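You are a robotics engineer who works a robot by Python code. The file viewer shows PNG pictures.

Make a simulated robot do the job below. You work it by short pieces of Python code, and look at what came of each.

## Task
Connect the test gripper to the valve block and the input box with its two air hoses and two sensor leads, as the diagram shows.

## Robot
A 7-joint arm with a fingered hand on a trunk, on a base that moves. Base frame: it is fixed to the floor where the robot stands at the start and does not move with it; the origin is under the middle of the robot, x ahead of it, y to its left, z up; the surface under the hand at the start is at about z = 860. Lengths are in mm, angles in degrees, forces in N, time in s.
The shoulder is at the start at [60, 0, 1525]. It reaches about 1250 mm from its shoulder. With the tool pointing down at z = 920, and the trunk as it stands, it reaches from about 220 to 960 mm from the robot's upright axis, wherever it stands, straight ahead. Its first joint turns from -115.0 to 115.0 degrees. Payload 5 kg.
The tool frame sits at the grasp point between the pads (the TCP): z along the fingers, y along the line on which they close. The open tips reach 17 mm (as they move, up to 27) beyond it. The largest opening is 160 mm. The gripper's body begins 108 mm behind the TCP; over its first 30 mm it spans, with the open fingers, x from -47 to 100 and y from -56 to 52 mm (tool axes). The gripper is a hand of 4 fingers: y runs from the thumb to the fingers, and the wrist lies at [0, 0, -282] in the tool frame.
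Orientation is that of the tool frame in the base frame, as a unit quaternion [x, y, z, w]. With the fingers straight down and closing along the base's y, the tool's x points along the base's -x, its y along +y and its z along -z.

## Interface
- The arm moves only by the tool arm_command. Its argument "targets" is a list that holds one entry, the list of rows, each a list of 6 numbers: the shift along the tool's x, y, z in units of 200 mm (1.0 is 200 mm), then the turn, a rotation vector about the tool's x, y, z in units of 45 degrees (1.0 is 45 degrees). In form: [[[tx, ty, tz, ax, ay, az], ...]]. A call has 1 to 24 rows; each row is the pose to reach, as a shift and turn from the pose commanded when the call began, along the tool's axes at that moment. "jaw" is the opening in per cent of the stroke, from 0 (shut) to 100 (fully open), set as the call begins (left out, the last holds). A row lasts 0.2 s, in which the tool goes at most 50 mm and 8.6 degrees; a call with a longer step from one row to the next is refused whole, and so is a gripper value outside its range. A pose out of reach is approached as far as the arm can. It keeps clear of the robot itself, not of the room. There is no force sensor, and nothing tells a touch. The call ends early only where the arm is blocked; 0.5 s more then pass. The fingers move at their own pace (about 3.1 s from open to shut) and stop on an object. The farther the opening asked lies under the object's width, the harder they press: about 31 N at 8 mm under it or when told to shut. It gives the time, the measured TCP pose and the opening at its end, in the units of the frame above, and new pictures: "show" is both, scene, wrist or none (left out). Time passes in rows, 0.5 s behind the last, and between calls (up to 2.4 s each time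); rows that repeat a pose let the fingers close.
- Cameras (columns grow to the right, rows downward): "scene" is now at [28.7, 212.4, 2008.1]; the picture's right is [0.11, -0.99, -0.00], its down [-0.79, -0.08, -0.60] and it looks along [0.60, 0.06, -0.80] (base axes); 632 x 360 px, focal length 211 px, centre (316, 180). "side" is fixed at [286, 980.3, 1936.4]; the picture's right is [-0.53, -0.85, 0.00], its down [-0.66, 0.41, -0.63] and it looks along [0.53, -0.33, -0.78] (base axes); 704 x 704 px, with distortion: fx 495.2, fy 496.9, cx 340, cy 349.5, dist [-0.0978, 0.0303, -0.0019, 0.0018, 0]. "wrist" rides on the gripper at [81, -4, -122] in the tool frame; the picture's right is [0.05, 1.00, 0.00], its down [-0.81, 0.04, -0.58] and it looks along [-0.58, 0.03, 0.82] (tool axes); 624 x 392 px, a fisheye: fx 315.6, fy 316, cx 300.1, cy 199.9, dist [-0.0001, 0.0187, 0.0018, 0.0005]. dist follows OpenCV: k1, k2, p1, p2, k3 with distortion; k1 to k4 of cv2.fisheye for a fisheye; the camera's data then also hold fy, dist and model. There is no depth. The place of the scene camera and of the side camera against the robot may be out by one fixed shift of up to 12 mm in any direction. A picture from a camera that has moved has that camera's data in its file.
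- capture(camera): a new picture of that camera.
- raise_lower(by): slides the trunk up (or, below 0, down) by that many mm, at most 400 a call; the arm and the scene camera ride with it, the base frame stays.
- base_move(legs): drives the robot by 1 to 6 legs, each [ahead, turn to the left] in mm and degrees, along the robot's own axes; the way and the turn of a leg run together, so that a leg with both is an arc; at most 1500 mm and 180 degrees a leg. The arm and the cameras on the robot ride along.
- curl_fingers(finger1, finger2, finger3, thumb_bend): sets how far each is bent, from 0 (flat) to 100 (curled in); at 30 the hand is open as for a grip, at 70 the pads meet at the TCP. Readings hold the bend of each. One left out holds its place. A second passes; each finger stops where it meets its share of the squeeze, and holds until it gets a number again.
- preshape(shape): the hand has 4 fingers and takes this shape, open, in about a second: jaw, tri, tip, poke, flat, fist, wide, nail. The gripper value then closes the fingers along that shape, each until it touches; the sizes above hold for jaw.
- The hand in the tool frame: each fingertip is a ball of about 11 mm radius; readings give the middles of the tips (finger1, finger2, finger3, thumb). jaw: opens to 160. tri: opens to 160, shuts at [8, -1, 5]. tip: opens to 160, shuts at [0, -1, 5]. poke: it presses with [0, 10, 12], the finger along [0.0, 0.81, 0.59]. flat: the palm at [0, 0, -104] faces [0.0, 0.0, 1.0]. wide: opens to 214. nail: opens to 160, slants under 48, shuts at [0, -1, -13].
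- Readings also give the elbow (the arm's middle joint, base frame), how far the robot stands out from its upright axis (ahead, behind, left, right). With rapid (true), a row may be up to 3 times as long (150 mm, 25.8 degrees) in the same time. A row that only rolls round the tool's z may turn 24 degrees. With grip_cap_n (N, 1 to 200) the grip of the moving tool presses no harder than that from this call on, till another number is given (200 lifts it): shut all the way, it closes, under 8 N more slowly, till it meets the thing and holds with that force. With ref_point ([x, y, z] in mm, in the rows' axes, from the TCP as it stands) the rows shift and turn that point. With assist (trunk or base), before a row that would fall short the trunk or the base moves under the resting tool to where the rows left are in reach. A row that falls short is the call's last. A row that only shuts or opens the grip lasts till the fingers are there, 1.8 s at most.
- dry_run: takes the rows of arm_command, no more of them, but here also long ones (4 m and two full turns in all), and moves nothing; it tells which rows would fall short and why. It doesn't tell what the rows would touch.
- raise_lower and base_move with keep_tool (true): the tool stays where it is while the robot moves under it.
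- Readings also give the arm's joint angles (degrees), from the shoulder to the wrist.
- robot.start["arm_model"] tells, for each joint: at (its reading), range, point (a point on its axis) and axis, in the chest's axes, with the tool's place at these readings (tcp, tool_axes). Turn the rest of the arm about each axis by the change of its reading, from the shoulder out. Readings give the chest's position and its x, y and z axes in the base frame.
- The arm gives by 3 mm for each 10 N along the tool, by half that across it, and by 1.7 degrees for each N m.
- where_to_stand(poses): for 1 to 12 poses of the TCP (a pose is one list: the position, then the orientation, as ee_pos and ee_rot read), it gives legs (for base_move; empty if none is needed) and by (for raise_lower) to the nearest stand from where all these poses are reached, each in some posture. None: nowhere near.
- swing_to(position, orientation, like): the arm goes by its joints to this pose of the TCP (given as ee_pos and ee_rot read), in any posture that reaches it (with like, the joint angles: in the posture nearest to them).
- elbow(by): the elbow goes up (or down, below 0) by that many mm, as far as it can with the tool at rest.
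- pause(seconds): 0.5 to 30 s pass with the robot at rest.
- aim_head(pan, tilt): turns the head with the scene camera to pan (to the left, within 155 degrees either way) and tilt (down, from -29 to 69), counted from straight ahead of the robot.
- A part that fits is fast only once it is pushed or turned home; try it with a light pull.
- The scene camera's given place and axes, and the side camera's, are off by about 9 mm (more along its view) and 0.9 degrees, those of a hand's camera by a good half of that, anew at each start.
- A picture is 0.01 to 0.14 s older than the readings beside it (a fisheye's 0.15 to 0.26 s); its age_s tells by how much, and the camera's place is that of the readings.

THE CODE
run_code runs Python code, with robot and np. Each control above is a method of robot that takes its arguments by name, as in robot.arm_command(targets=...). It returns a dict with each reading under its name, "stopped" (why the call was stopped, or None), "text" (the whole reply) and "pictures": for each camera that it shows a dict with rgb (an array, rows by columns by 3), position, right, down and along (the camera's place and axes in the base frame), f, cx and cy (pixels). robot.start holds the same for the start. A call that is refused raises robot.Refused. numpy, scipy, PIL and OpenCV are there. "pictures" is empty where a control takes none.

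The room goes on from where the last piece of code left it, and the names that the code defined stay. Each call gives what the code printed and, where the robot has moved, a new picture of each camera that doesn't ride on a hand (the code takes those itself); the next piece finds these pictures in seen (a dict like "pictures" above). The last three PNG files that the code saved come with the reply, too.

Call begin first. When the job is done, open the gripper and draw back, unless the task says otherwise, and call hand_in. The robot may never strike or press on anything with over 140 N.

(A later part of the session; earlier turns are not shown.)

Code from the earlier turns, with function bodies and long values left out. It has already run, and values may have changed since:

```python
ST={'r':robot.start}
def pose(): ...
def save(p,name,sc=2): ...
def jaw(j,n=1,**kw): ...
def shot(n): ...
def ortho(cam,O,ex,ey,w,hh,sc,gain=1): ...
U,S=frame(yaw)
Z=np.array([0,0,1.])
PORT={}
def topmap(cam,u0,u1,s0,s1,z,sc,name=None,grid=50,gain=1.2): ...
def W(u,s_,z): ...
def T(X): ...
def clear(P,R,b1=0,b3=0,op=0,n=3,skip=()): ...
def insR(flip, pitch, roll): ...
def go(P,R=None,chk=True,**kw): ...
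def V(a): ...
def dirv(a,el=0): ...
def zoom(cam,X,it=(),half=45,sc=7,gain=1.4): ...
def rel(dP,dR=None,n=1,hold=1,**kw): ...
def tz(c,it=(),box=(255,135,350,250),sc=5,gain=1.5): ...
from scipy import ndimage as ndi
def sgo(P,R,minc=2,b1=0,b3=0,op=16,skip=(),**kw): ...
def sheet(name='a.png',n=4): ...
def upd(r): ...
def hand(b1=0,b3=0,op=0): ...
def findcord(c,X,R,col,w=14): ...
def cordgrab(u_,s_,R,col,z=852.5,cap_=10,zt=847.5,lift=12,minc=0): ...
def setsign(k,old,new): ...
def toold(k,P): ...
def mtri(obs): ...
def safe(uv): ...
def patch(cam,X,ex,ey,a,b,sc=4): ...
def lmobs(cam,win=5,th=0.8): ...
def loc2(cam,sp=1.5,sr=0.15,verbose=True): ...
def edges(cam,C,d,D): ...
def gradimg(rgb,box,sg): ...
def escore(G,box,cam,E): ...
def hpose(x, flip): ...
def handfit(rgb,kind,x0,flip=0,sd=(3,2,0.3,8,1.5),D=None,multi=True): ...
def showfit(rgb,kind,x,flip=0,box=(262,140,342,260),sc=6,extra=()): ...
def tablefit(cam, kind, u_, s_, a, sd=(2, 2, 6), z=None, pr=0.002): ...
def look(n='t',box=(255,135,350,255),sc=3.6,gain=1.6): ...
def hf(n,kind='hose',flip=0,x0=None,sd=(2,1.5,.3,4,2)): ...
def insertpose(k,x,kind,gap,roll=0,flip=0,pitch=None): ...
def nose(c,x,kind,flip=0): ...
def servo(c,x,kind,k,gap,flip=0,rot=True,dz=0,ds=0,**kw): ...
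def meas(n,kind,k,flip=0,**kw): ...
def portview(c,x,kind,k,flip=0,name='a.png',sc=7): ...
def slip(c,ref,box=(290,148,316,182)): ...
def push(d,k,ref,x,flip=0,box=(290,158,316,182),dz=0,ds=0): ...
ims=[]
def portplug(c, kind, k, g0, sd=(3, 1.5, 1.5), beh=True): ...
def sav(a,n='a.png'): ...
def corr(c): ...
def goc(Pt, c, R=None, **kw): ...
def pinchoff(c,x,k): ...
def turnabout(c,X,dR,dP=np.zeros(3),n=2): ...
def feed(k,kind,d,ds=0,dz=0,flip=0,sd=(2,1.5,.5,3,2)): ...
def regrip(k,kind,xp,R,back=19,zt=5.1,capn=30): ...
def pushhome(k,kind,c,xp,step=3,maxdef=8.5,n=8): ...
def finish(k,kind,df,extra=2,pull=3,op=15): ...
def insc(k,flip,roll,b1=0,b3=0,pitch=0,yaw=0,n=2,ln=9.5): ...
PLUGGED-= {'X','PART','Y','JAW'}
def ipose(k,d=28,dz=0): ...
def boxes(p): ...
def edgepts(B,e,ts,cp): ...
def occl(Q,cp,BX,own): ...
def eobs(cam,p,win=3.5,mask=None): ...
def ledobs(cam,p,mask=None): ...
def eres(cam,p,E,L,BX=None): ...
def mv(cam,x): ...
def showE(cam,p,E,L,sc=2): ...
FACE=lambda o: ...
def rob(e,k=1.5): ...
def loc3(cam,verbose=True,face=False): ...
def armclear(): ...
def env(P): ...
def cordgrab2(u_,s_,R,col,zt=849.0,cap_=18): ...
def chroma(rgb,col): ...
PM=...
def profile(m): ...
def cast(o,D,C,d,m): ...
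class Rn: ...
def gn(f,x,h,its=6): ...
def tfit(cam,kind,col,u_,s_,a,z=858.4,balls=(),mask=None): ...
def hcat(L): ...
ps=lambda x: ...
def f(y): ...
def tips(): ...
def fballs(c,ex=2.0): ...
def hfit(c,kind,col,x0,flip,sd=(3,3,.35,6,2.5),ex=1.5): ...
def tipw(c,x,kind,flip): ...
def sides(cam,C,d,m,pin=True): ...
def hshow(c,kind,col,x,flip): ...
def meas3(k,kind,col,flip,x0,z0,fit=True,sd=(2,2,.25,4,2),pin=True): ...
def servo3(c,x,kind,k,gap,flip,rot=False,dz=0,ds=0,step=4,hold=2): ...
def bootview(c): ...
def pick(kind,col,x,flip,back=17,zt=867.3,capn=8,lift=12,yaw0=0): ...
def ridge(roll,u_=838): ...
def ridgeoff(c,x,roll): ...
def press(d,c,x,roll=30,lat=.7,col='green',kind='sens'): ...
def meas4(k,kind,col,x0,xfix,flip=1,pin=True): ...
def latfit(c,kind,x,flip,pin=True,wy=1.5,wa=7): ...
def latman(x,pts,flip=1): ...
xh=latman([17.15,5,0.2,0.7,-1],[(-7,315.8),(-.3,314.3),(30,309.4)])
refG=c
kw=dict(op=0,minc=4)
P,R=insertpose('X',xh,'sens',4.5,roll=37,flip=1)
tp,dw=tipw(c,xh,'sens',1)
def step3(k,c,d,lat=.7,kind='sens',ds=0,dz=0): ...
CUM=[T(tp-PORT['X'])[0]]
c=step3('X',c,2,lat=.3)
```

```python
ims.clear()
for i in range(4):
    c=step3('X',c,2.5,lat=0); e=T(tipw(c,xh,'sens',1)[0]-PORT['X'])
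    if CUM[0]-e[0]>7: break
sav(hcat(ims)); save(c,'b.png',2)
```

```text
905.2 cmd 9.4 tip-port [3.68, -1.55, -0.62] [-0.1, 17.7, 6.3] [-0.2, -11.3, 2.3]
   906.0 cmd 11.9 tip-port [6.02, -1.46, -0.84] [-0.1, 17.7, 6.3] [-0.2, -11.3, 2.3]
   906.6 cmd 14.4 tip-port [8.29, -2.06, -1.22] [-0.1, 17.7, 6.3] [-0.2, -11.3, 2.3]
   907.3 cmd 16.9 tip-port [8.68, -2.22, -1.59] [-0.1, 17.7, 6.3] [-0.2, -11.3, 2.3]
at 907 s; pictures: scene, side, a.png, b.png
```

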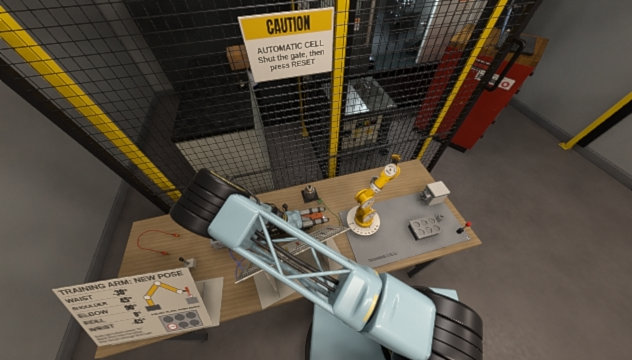

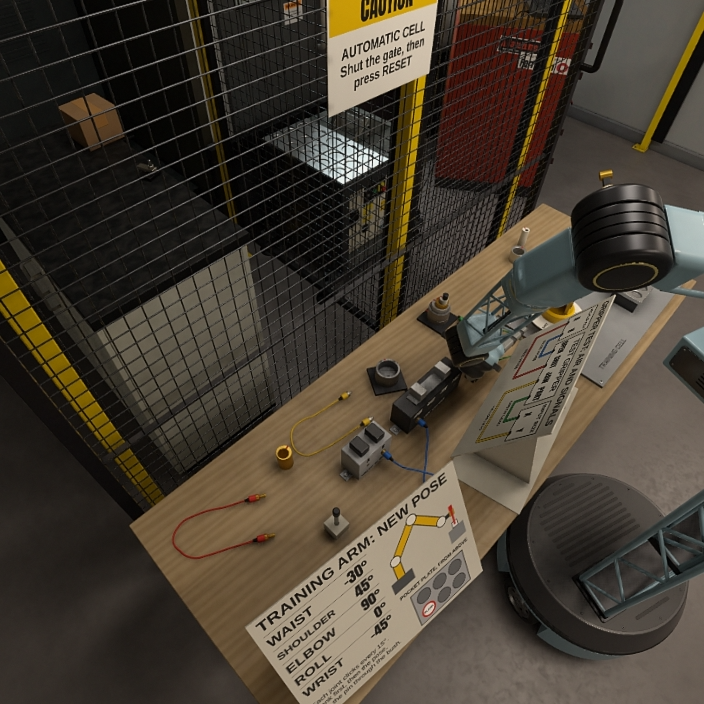

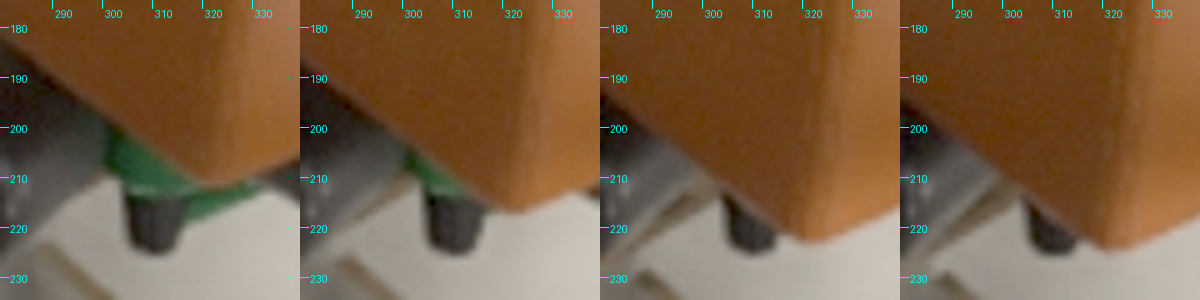

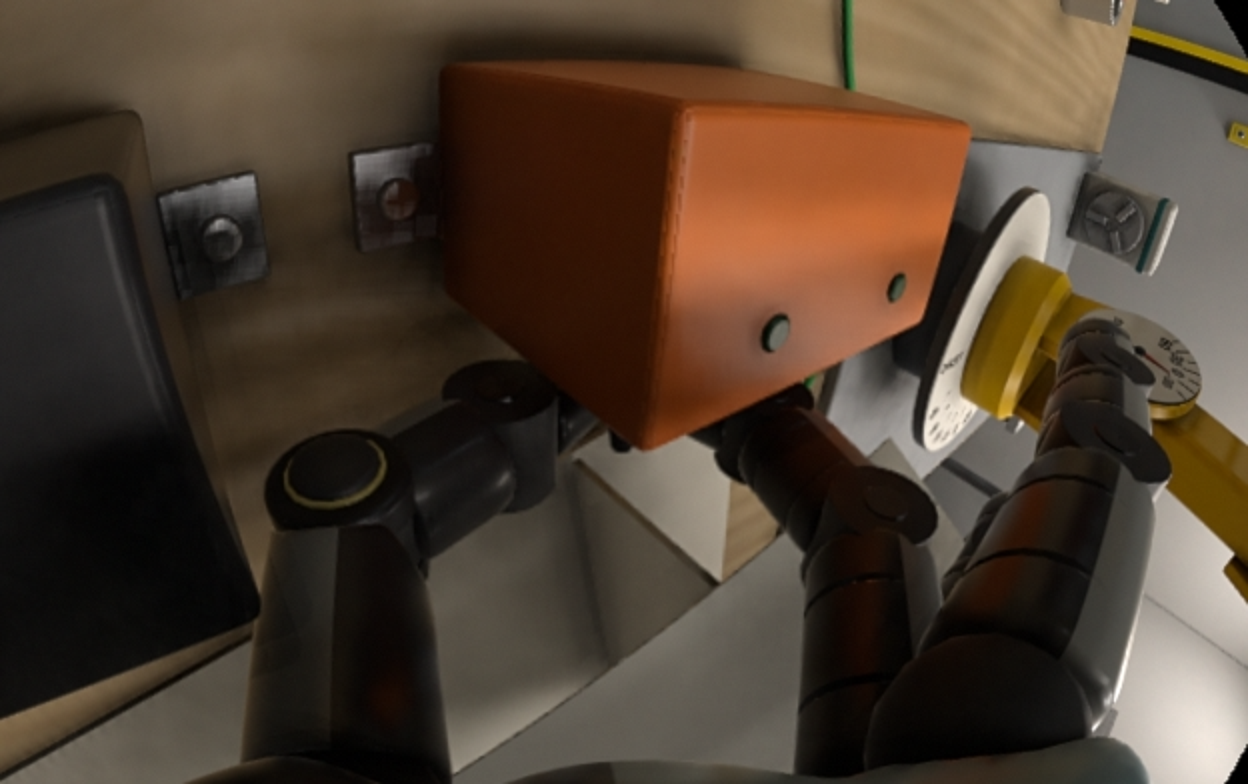

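```python
ims.clear()
def rep(k,c,kind='sens'):
    tp,dw=tipw(c,xh,kind,1); print('      pinch',pinchoff(c,xh,k),'dir',np.degrees(T(dw)[1:]).round(1))
rep('X',c)
c=step3('X',c,-5,lat=0); rep('X',c); c=step3('X',c,-3,lat=0); rep('X',c); c=step3('X',c,-3,lat=0); rep('X',c); sav(hcat(ims))
```

```text
pinch [-18.   -2.3  -1.6] dir [0.1 0.1]
   908.0 cmd 11.9 tip-port [8.39, -2.25, -1.38] [-0.1, 17.7, 6.3] [-0.2, -11.3, 2.3]
      pinch [-18.3  -2.3  -1.4] dir [0.2 0.1]
   908.8 cmd 8.9 tip-port [7.97, -1.9, -1.02] [0.6, 18.1, 7.0] [-0.2, -11.3, 2.3]
      pinch [-18.7  -2.   -1.1] dir [0.3 0.2]
   909.5 cmd 5.9 tip-port [7.71, -1.48, -1.04] [-0.6, 18.8, 6.5] [-0.3, -10.8, 3.2]
      pinch [-18.9  -1.6  -1.2] dir [0.3 0.3]
at 910 s; pictures: scene, side, a.png
```

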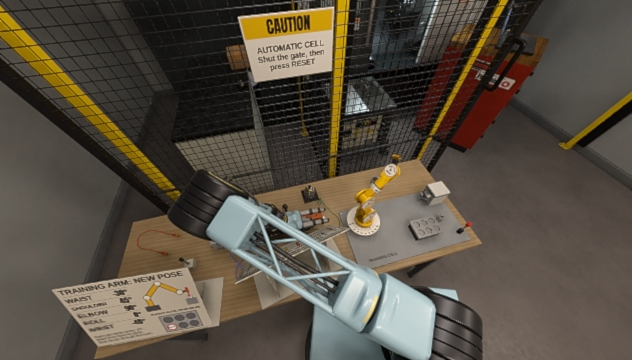

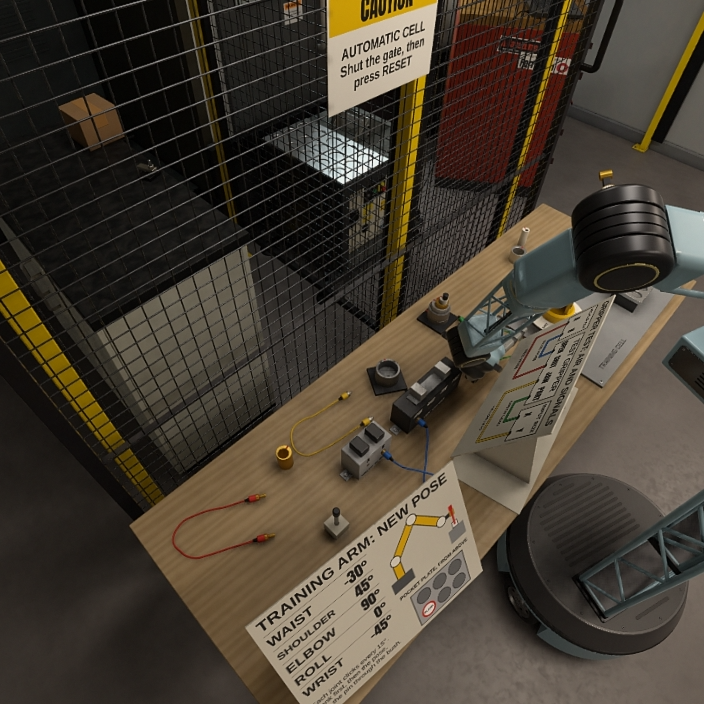

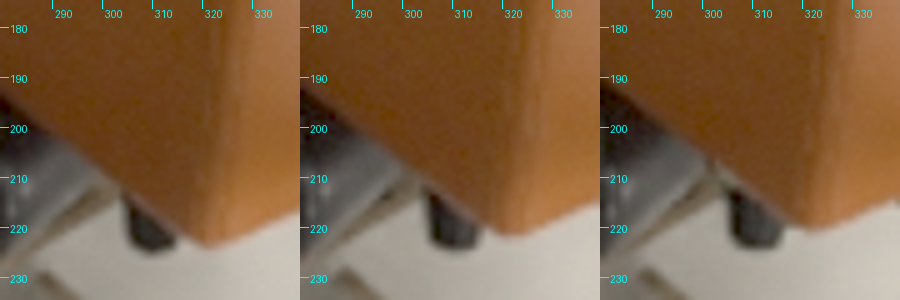

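```python
ims.clear()
rel(10*U+0.6*S+0.4*Z,n=4); c=loc3(shot('m'),verbose=False); rep('X',c); rel(-7*U,n=3)
R=pose()[1]; print(clear(pose()[0]+5*R[:,1],R,0,0,10))
rel(5*R[:,1],n=3,hold=2,jaw=17); c=loc3(look('m'),verbose=False); PLUGGED.add('X')
p,R=pose(); go(p-30*R[:,2]-4*U,R,step=10); sgo(pose()[0]+70*Z,R,op=10,minc=3); sgo(W(800,80,1040),V(-180),op=10,minc=5); sgo(W(800,80,1040),V(-90),op=10,minc=5)
sgo(W(795,20,985),V(-90),op=10,minc=5,hold=2); c=loc3(shot('z3'),face=True); save(c,'b.png',2); sav(zoom(c,PORT['X']-12*U,half=35,sc=10))
```

```text
pinch [-18.1  -1.7  -1.3] dir [0.1 0.1]
[(6.5, 'grip', 'th'), (7.0, 'inbox', 'th'), (12.8, 'jaws', 'palm')]
m 913.2 [792.7  44.1 893.2] 27.2 [0.0, 24.9, 7.3] [-0.4, -26.8, 4.2] [1.0, 63.0, 0.0, 63.0]
loc3 dP [-1.   2.1 -1.2] sd [0.27, 0.21, 0.49] dR [-0.02, 0.05, -0.01] n 26 chi 0.15
at 922 s; pictures: scene, side, b.png, a.png
```

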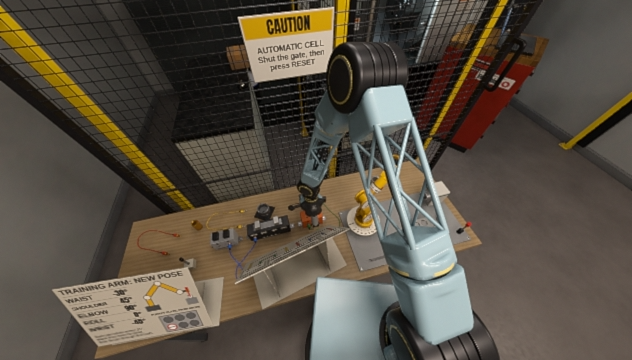

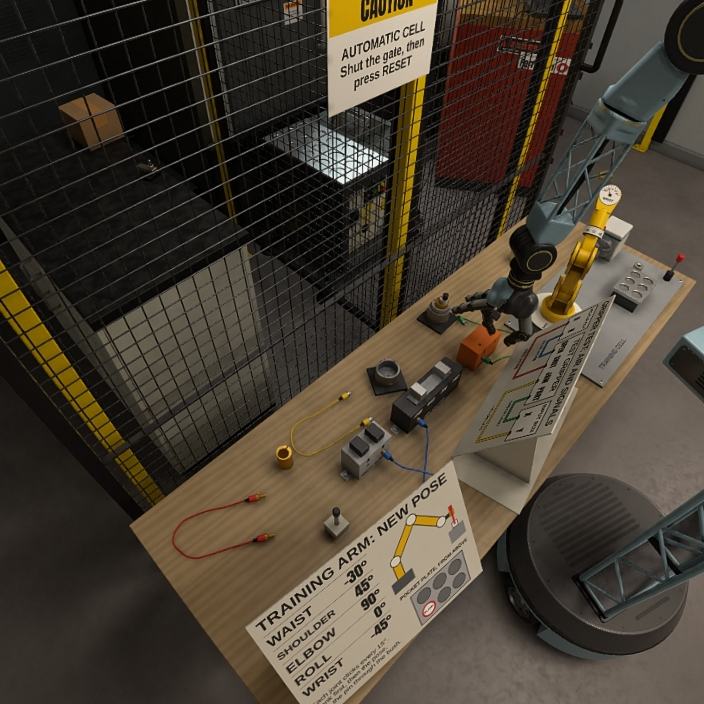

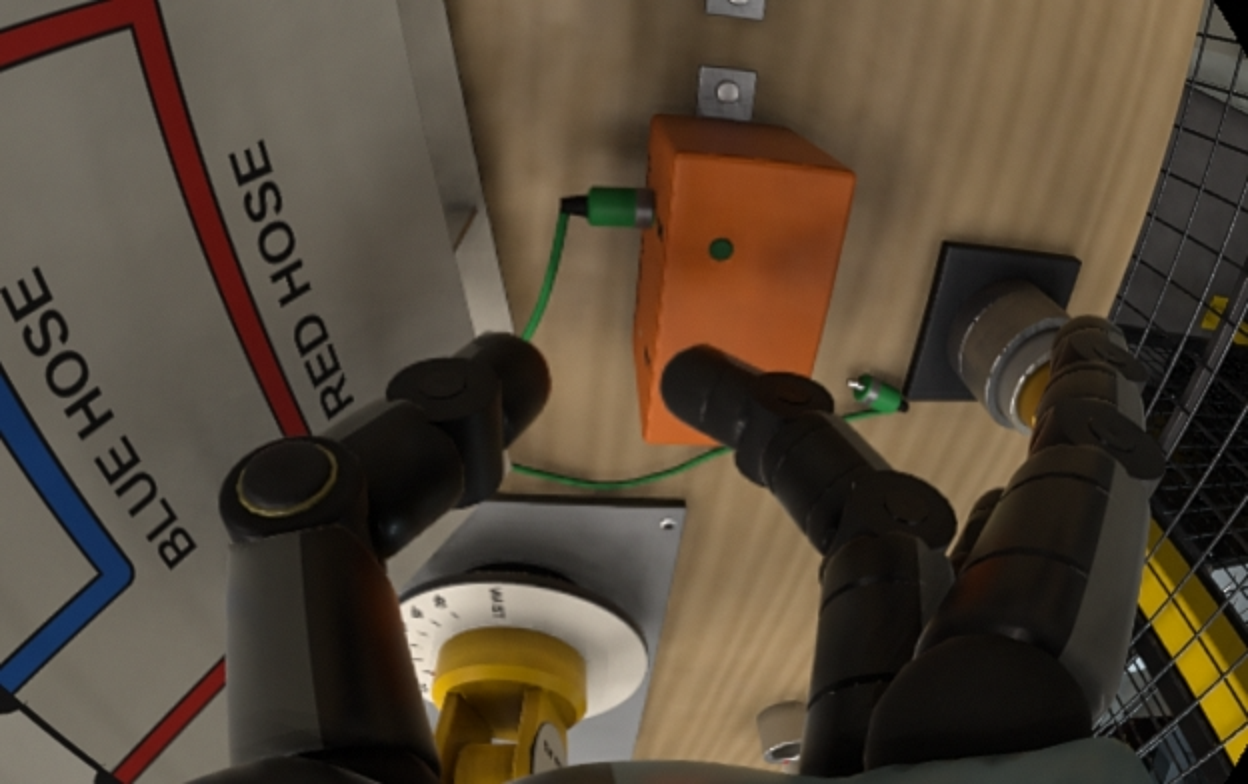

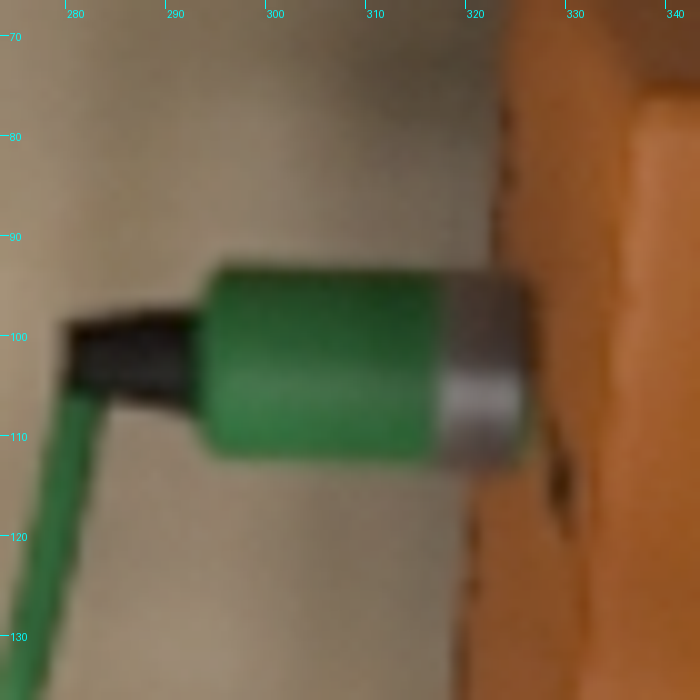

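```python
ims.clear(); kw=dict(op=10,minc=8)
sgo(W(850,-20,1030),V(-120),**kw); sgo(W(905,-90,1020),V(-180),**kw); upd(robot.preshape(shape='nail')); jaw(11,1)
sgo(W(890,-90,975),V(-180),op=0,minc=10,hold=2); c=loc3(shot('z4')); print(armclear()); save(c,'b.png',2); topmap(c,740,1000,-180,80,855,4,'a.png',grid=20)
```

```text
go: off by [-2.9 -0.1  1.4]
loc3 dP [0.8 1.  0.4] sd [0.88, 0.8, 1.06] dR [0.01, 0.01, -0.03] n 21 chi 0.11
[(105.0, 'tarm'), (202.0, 'sign')]
at 932 s; pictures: scene, side, b.png, a.png
```

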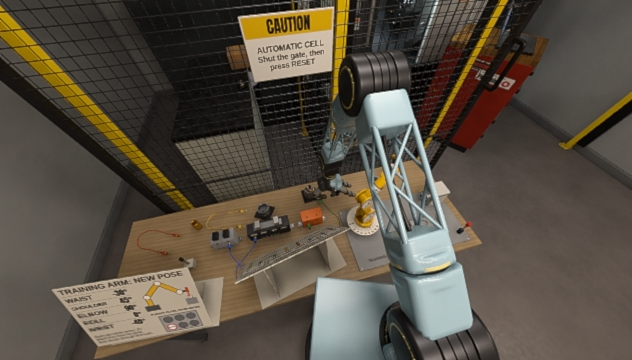

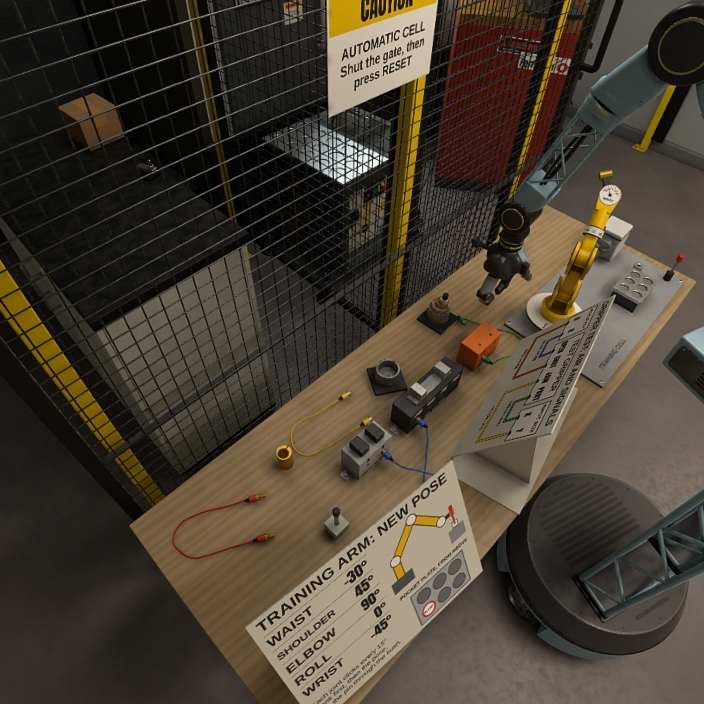

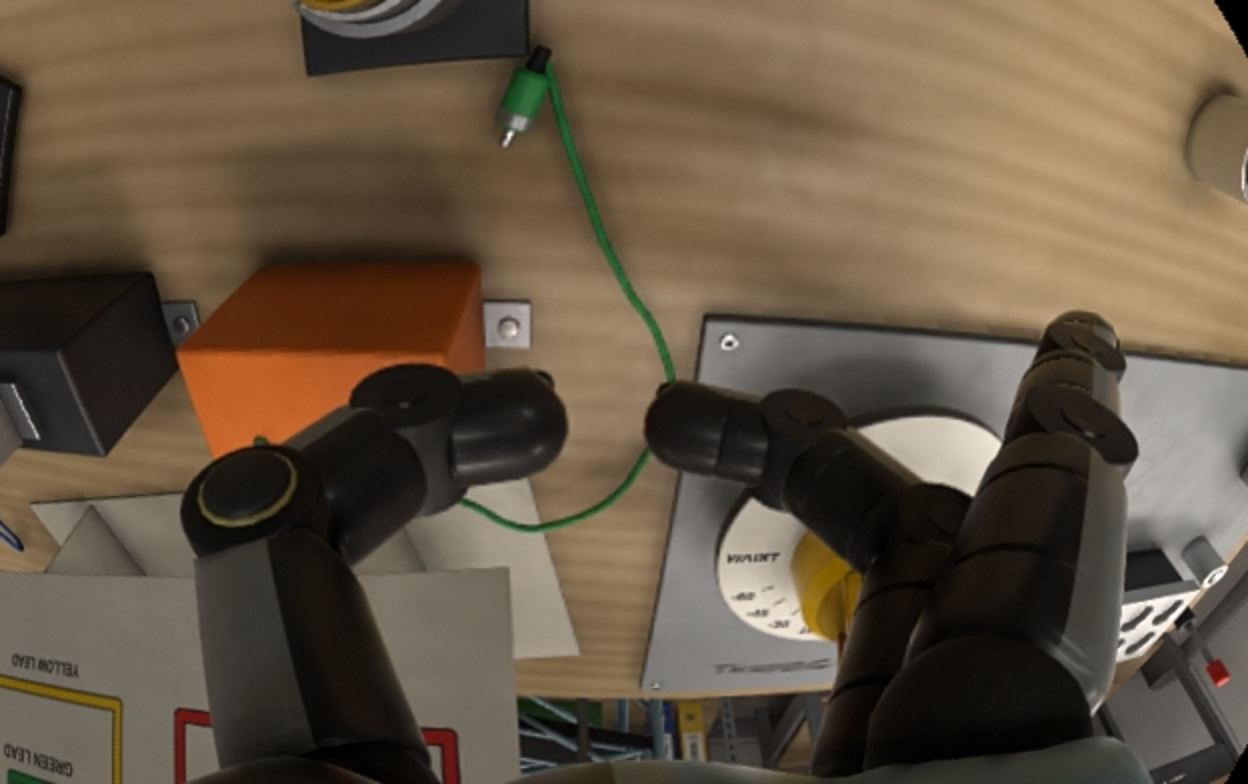

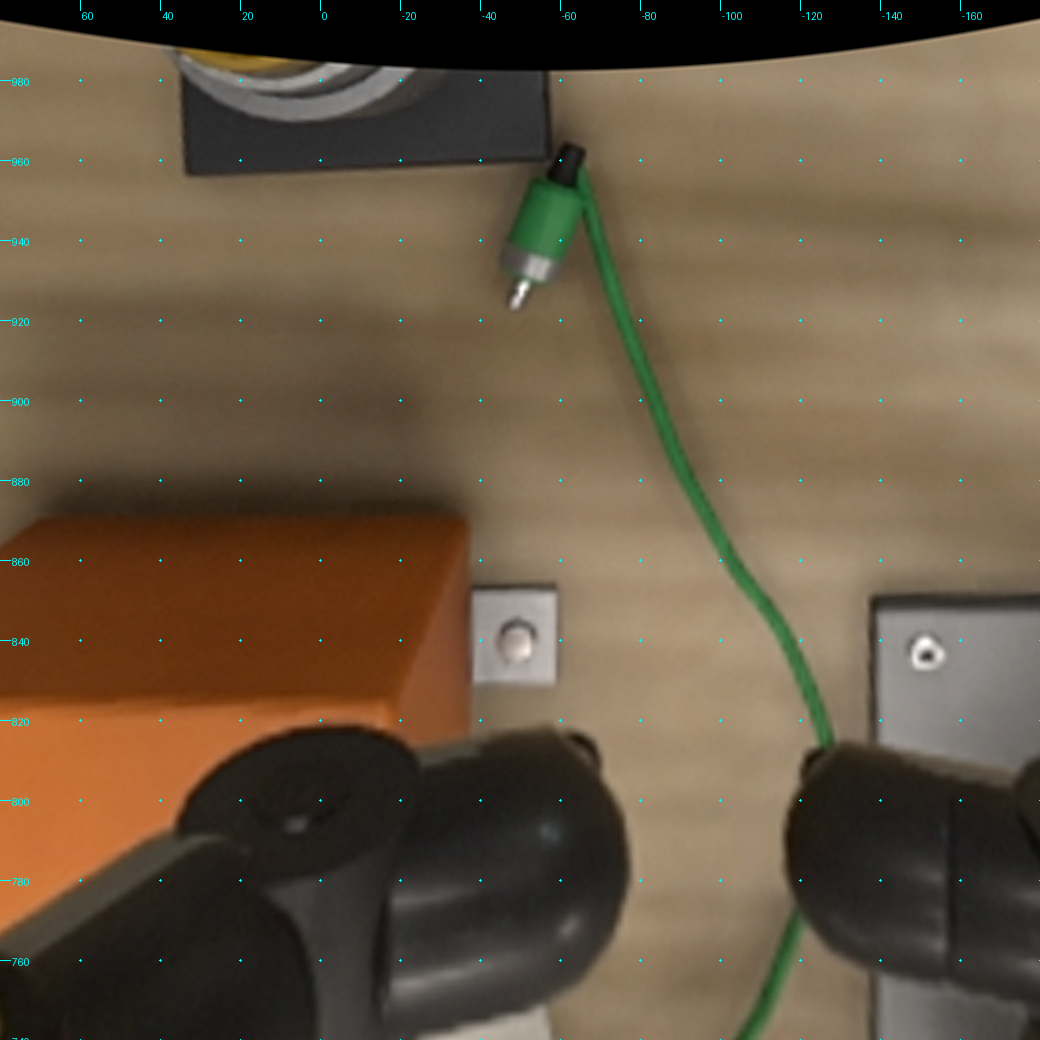

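```python
ims.clear()
R=V(-162); print(clear(W(917,-77.5,849),R,0,0,0,4))
cordgrab2(917,-77.5,R,'green'); sgo(W(917,-95,905),R,op=0,step=12,minc=2); sgo(W(925,-115,935),V(-150),op=0,step=12,minc=2); c=look(); sheet('a.png',3); save(c,'b.png',2)
for P_,R_ in ((W(935,-125,935),V(-100)),(W(930,-150,900),V(-100)),(W(925,-195,858),V(-100))): print(clear(P_,R_,0,0,0,3))
```

```text
[(3.0, 'tool', 'cam'), (4.5, 'table', 'f1'), (9.3, 'inbox', 'th'), (51.0, 'tarm', 'f3')]
cord at [917.2 -78.  852.5] skew 2.4 [(99.0, 'tarm'), (150.0, 'tool')]
t 934.2 [918.5 -80.  850. ] 17.1 [0.3, 19.0, -11.8] [-0.2, -22.2, -13.3] [2.0, 71.0, 2.0, 56.0]
t 938.5 [918.1 -79.3 856.6] 122.2 [0.6, 6.4, -11.5] [0.1, -12.0, -12.7] [3.0, 75.0, 2.0, 84.0]
t 941.8 [ 925.9 -114.6  934.9] 122.1 [0.6, 6.4, -11.5] [0.1, -12.0, -12.7] [3.0, 75.0, 0.0, 84.0]
[(71.7, 'tool', 'f1'), (73.0, 'tarm', 'th'), (77.6, 'inbox', 'th')]
[(41.7, 'tarm', 'th'), (53.7, 'table', 'th'), (73.6, 'tool', 'cam')]
[(11.7, 'table', 'th'), (13.4, 'tarm', 'th'), (77.9, 'tool', 'cam')]
at 942 s; pictures: scene, side, a.png, b.png
```

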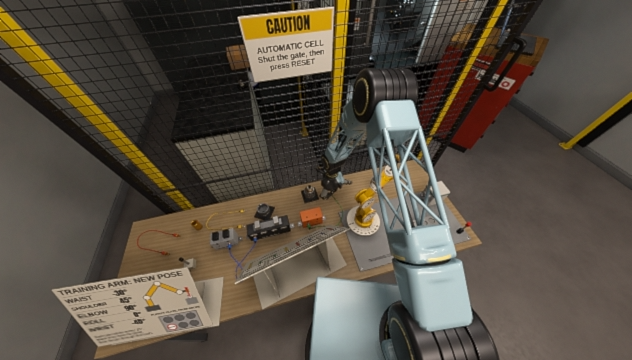

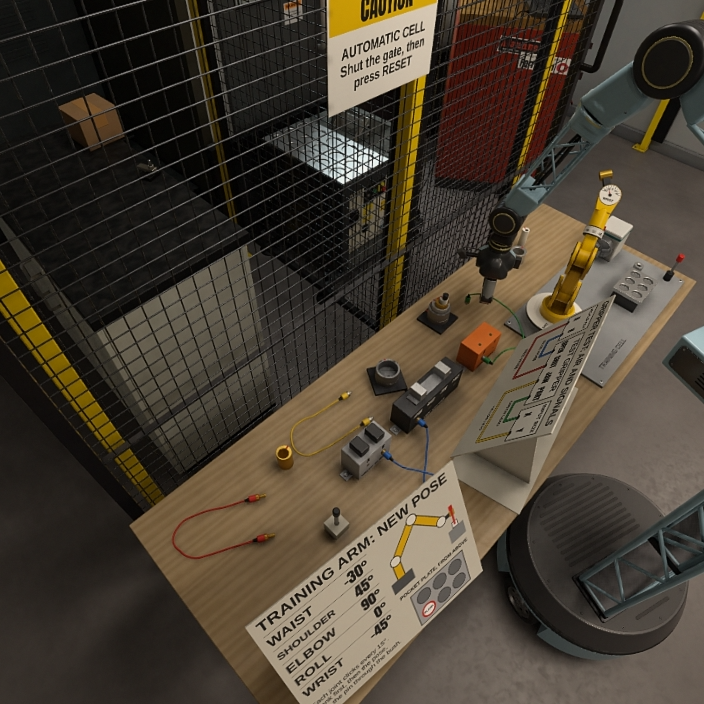

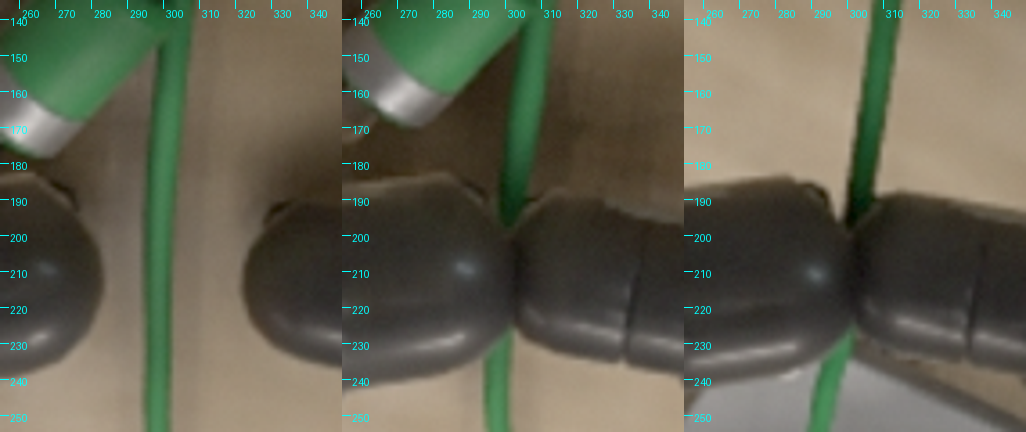

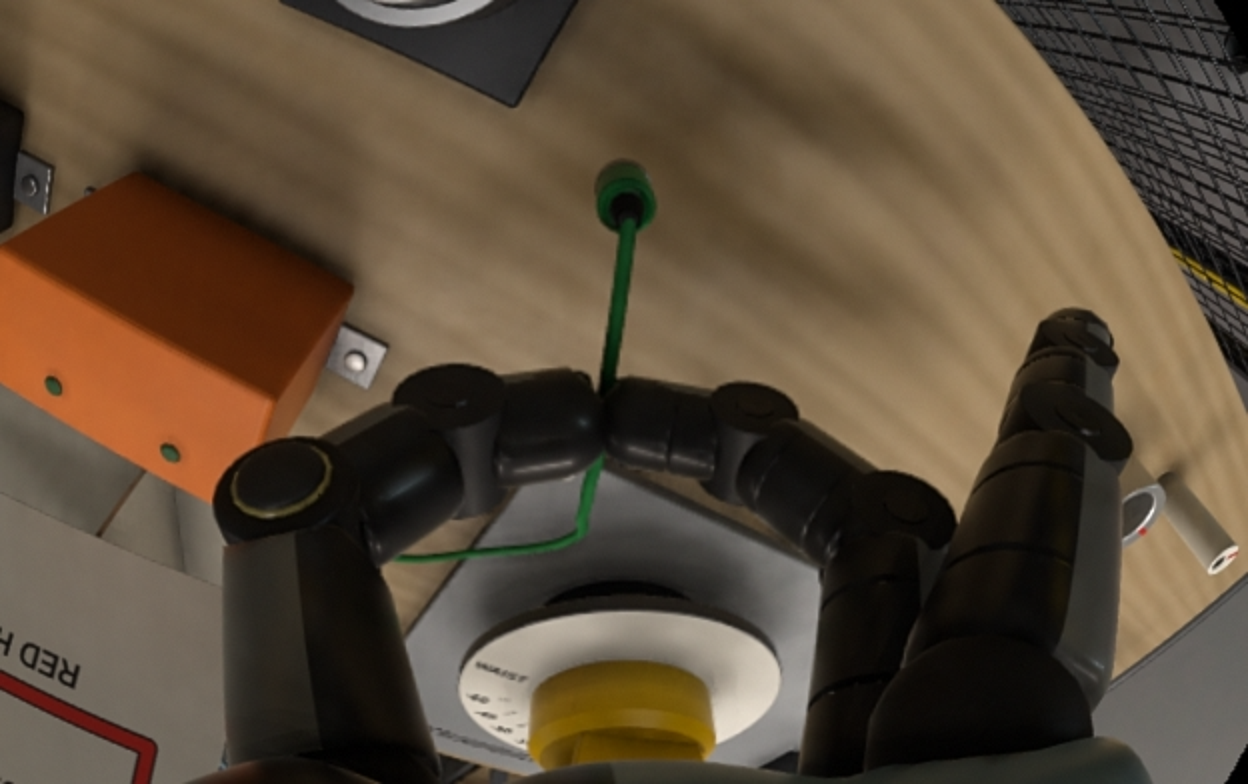

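```python
ims.clear(); R=V(-150); kw=dict(op=0,step=10,minc=3)
sgo(W(985,-130,935),R,**kw); sgo(W(975,-136,910),R,**kw); sgo(W(950,-150,875),R,**kw); sgo(W(935,-159,857),R,**kw); sgo(W(915,-170,855),R,hold=1,**kw); print(armclear()); c=look(); save(c,'b.png',2)
```

```text
[(31.0, 'tarm'), (166.0, 'tool')]
t 949.6 [ 915.  -169.3  855. ] 126.7 [0.6, 6.4, -11.5] [0.1, -12.0, -12.7] [0.0, 75.0, 0.0, 84.0]
at 950 s; pictures: scene, side, b.png
```

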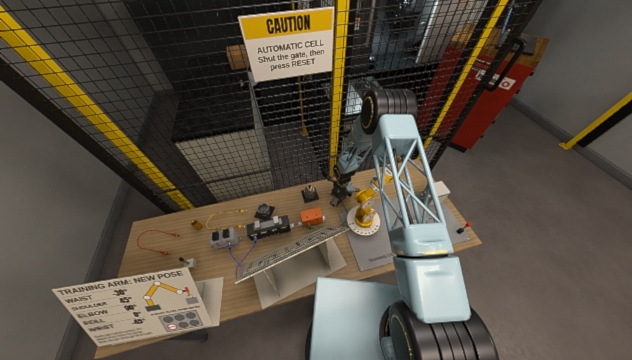

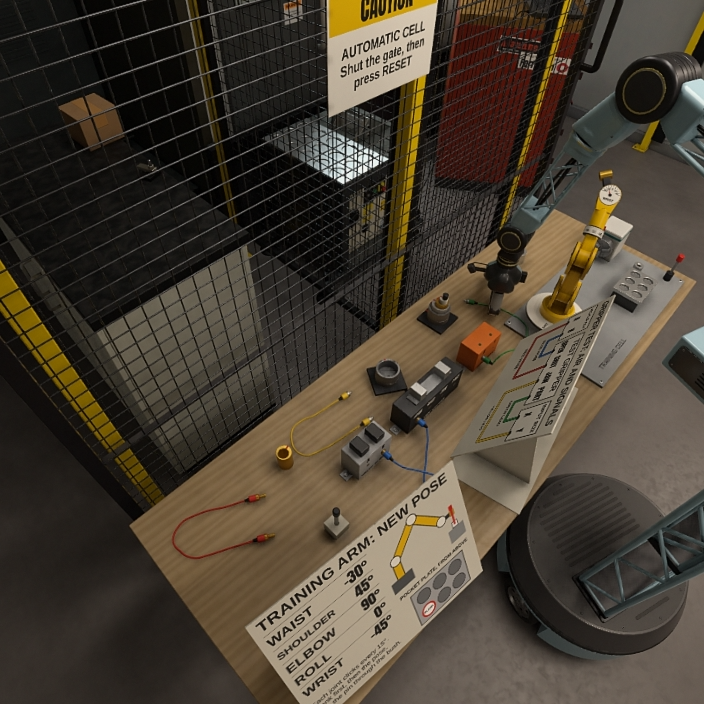

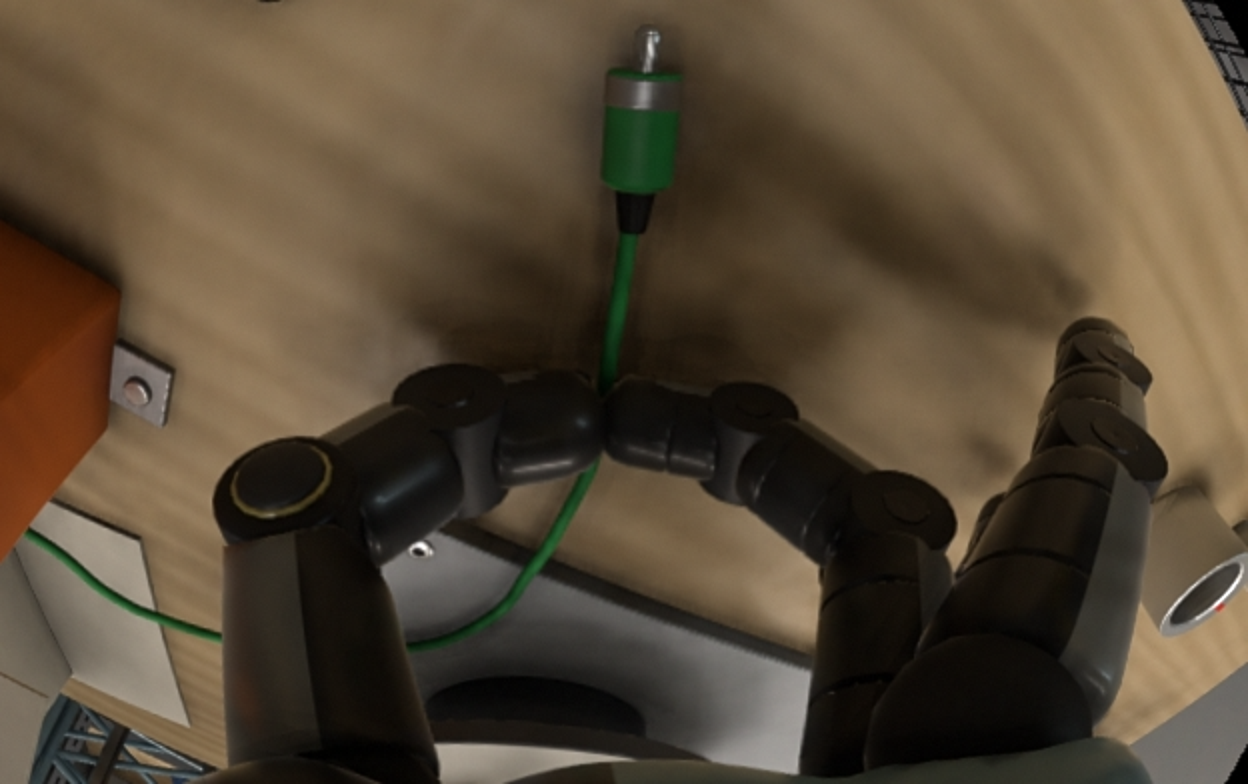

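```python
ims.clear()
def blob(c,col,u_,s_,rad=45,z=858.4):
    # centre and axis of the coloured body near (u_,s_)
    sc=2; im=ortho(c,(u_+rad)*U+(s_+rad)*S+z*Z,-S,-U,2*rad,2*rad,sc); m=ndi.binary_opening(chroma(im,col)>.5,np.ones((15,15))); lab,n=ndi.label(m)
    i=np.argmax([(lab==k+1).sum() for k in range(n)])+1; y,x=ndi.center_of_mass(lab==i); return u_+rad-y/sc,s_+rad-x/sc
def findplug(c,kind,col,u_,s_,a0=None):
    b=blob(c,col,u_,s_); best=None
    ps=lambda x:(W(x[0],x[1],858.4)+14.5*dirv(x[2]),dirv(x[2]))
    for a in (range(-180,180,15) if a0 is None else np.arange(a0-45,a0+46,15)):
        Q=Rn(c,col,*ps([*b,a]),ss=1,pad=3); r=Q.res(*ps([*b,a]),PM[kind],1); e=(r@r)
        if best is None or e<best[0]: best=(e,a)
    return tfit(c,kind,col,*b,best[1],balls=fballs(c))
jaw(12,1); go(W(955,-150,965),R,step=20); upd(robot.preshape(shape='tip')); jaw(15,1)
sgo(W(965,-140,925),R,op=8,hold=2); c=shot('z5'); x,im=findplug(c,'sens','green',968,-143,25); sav(im); print(clear(W(x[0],x[1],868),V(x[2]-180),0,0,8))
```

```text
tfit [967.74, -137.77, 32.51] 6.7
[(20.7, 'table', 'f2'), (39.1, 'tool', 'th'), (70.1, 'inbox', 'th')]
at 960 s; pictures: scene, side, a.png
```

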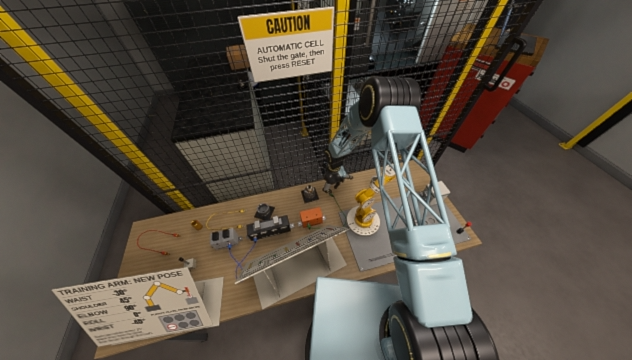

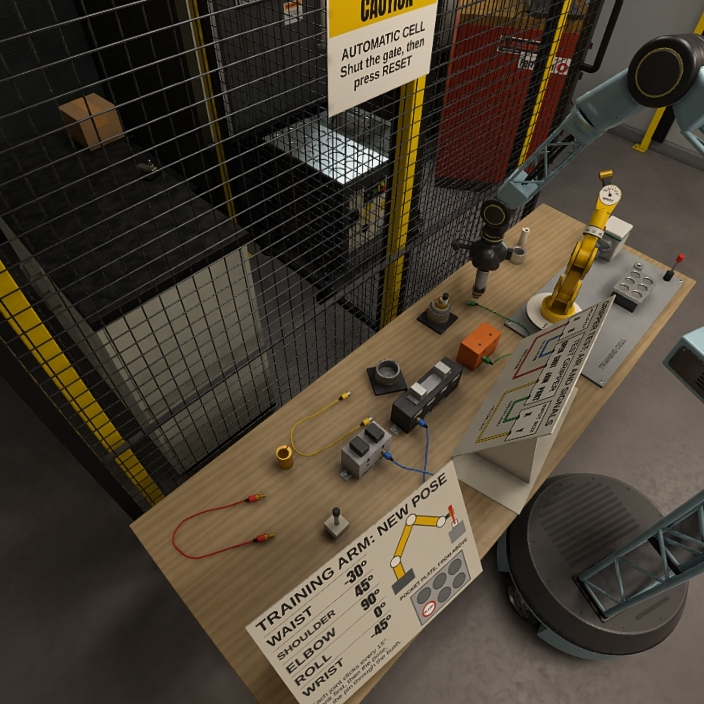

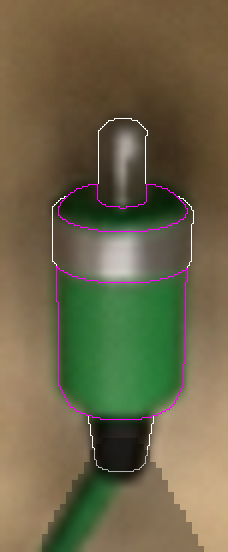

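```python
ims.clear()
def pick(kind,col,x,flip,back=17,zt=867.3,capn=9,lift=20,yaw0=0,minc=4):
    R=V(x[2]-180*flip+yaw0); Pk=lambda x:W(x[0],x[1],zt)-(back-14.5)*dirv(x[2])-R@np.array([0,-1,0])
    sgo(Pk(x)+28*Z,R,op=8,hold=2,minc=minc); c=shot('pk'); x,im=tfit(c,kind,col,*x,balls=fballs(c)); print(armclear())
    R=V(x[2]-180*flip+yaw0); go(Pk(x),R,step=10,hold=2); look('pk0')
    jaw(0,4,grip_cap_n=capn); look('pk1'); upd(robot.curl_fingers(finger1=0,finger3=0)); rel(lift*Z,n=4); c=look('pk')
    xh,im=hfit(c,kind,col,[back,0,11.7,0,0],flip,sd=(3,3,.3,6,2.5)); return c,xh
c,xh=pick('sens','green',x,1,back=17.5); sheet('a.png',3)
```

```text
tfit [966.41, -136.91, 32.8] 9.4
[(81.0, 'tarm'), (172.0, 'tool')]
pk0 961.9 [ 964.9 -139.5  868.5] 23.6 [0.6, 22.6, 6.1] [0.5, -23.3, 3.7] [2.0, 64.0, 2.0, 64.0]
pk1 963.7 [ 964.8 -139.1  868.8] 9.2 [0.3, 14.1, 6.0] [-0.3, -18.6, 3.7] [13.0, 69.0, 13.0, 67.0]
pk 965.8 [ 964.3 -140.6  887. ] 119.3 [0.3, 14.1, 6.0] [-0.2, -16.7, 3.6] [10.0, 68.0, 10.0, 68.0]
   hfit [16.45, 0.68, 11.36, -1.56, -0.59] 8.7
at 966 s; pictures: scene, side, a.png
```

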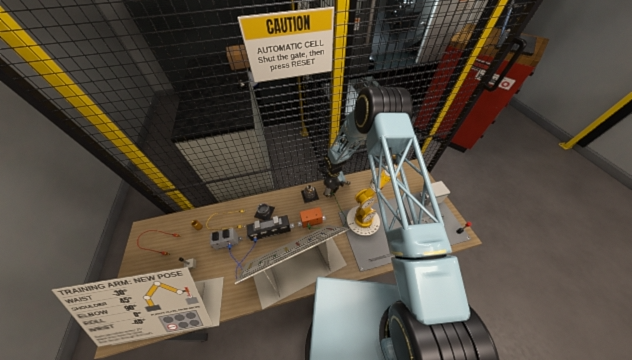

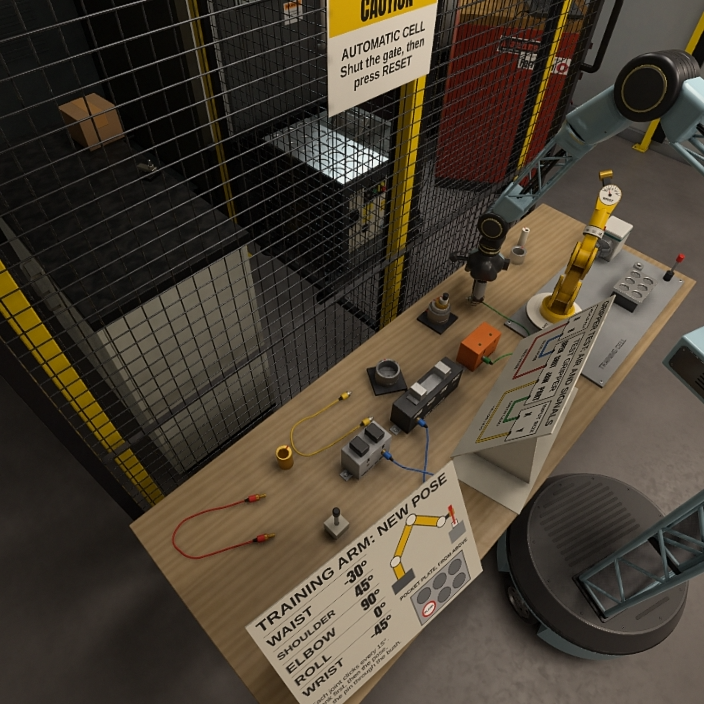

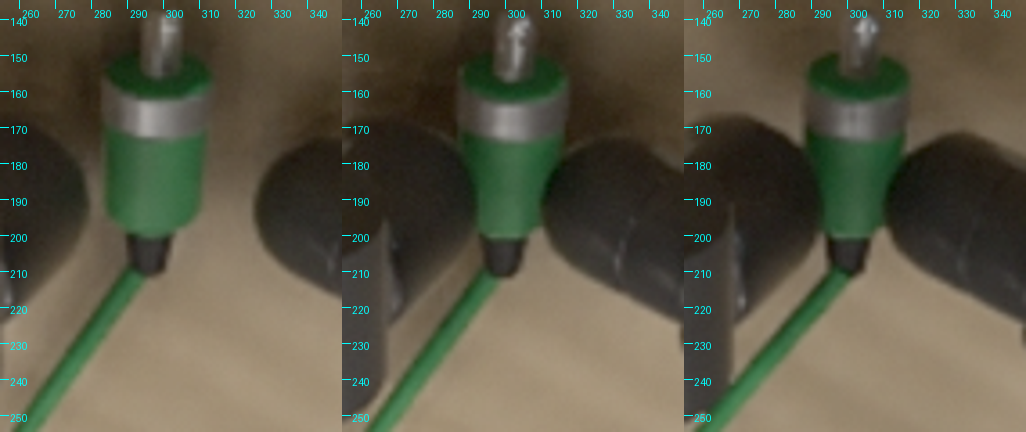

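```python
ims.clear(); RR=33; Xr,nr=ridge(RR); Rr=insR(1,0,RR); kw=dict(op=0,b1=12,b3=12,minc=6)
print([clear(Xr-Rr@np.array([0,2,zt]),Rr,12,12,0,3) for zt in (4,2)])
sgo(W(950,-125,960),V(-165),step=30,**kw); sgo(W(905,-70,1010),V(-180),step=30,**kw); sgo(W(860,30,1020),insR(1,0,15),step=30,**kw)
sgo(Xr+22*nr-Rr@np.array([0,0.3,10.5]),Rr,step=25,hold=2,**kw)
c,xh=meas3('X','sens','green',1,[17,.5,10.5,-1,0],10.5); xh0=xh.copy(); o,lt=ridgeoff(c,xh,RR); print(o); ims.clear()
def press(d,c,x,lat=.7,col='green',kind='sens'):
    o,lt=ridgeoff(c,x,RR); rel(-d*nr-lat*o[1]*lt,n=max(2,int(d/8)),hold=1); c=loc3(look('m'),verbose=False)
    o,lt=ridgeoff(c,x,RR); zc=x[2]+o[2]
    x1,im=hfit(c,kind,col,[xh0[0],x[1],min(x[2],zc),x[3],x[4]],1,sd=(.15,2,3,4,2)); print('   lateral',o[1].round(2),'z_tool if touching',zc.round(2)); return c,x1,zc
c,xh,zc=press(o[2]-2.5,c,xh,lat=1)
for i in range(6):
    c,xh,zc=press(min(2.7,zc-4.2),c,xh)
    if zc<5.4: break
sheet('a.png',len(ims))
```

```text
[[(2.1, 'grip', 'th'), (3.9, 'inbox', 'f2'), (9.0, 'rail', 'th')], [(1.1, 'grip', 'th'), (2.3, 'inbox', 'f2'), (9.0, 'rail', 'th')]]
   hfit [16.64, 0.42, 10.47, 0.22, -2.04] 62.0
   lat [16.64, 0.08, 10.47, -1.51, -2.04] 0.72
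loc3 dP [ 0.4  2.6 -1.1] sd [0.12, 0.06, 0.12] dR [0.02, -0.02, -0.17] n 73 chi 0.55
   970.7 tip-port [53.92, 46.79, 61.3] dir [ 0.1 -2.7]
[ 0.4  2.3 22.7]
m 971.5 [837.8  80.2 947.5] 118.6 [0.3, 14.1, 6.0] [-0.2, -16.7, 3.6] [10.0, 68.0, 10.0, 68.0]
   hfit [16.52, 0.39, 11.12, 0.21, -1.23] 41.0
   lateral -0.37 z_tool if touching 14.7
m 972.2 [837.9  80.  947.4] 118.7 [0.3, 14.1, 6.0] [-0.2, -16.7, 3.6] [10.0, 68.0, 10.0, 68.0]
   hfit [16.61, 0.31, 10.92, 0.75, 0.16] 34.9
   lateral -0.99 z_tool if touching 10.72
m 973.3 [838.1  79.6 945.9] 117.1 [0.1, 14.4, 6.4] [0.1, -16.8, 2.9] [11.0, 68.0, 12.0, 68.0]
   hfit [16.59, 1.95, 9.79, -0.72, 0.22] 42.6
   lateral -0.07 z_tool if touching 9.89
m 974.0 [837.3  80.4 944.3] 117.1 [0.3, 16.0, 6.0] [-0.2, -15.5, 2.8] [12.0, 67.0, 12.0, 68.0]
   hfit [16.63, 2.09, 9.66, -0.05, 0.2] 43.0
   lateral -1.31 z_tool if touching 9.23
m 975.1 [838.3  77.4 940.3] 120.0 [-0.3, 19.0, 7.2] [-0.2, -15.5, 2.8] [8.0, 66.0, 8.0, 68.0]
   hfit [16.51, 5.03, 6.64, -1.73, 1.99] 56.5
   lateral -2.13 z_tool if touching 4.05
at 975 s; pictures: scene, side, a.png
```

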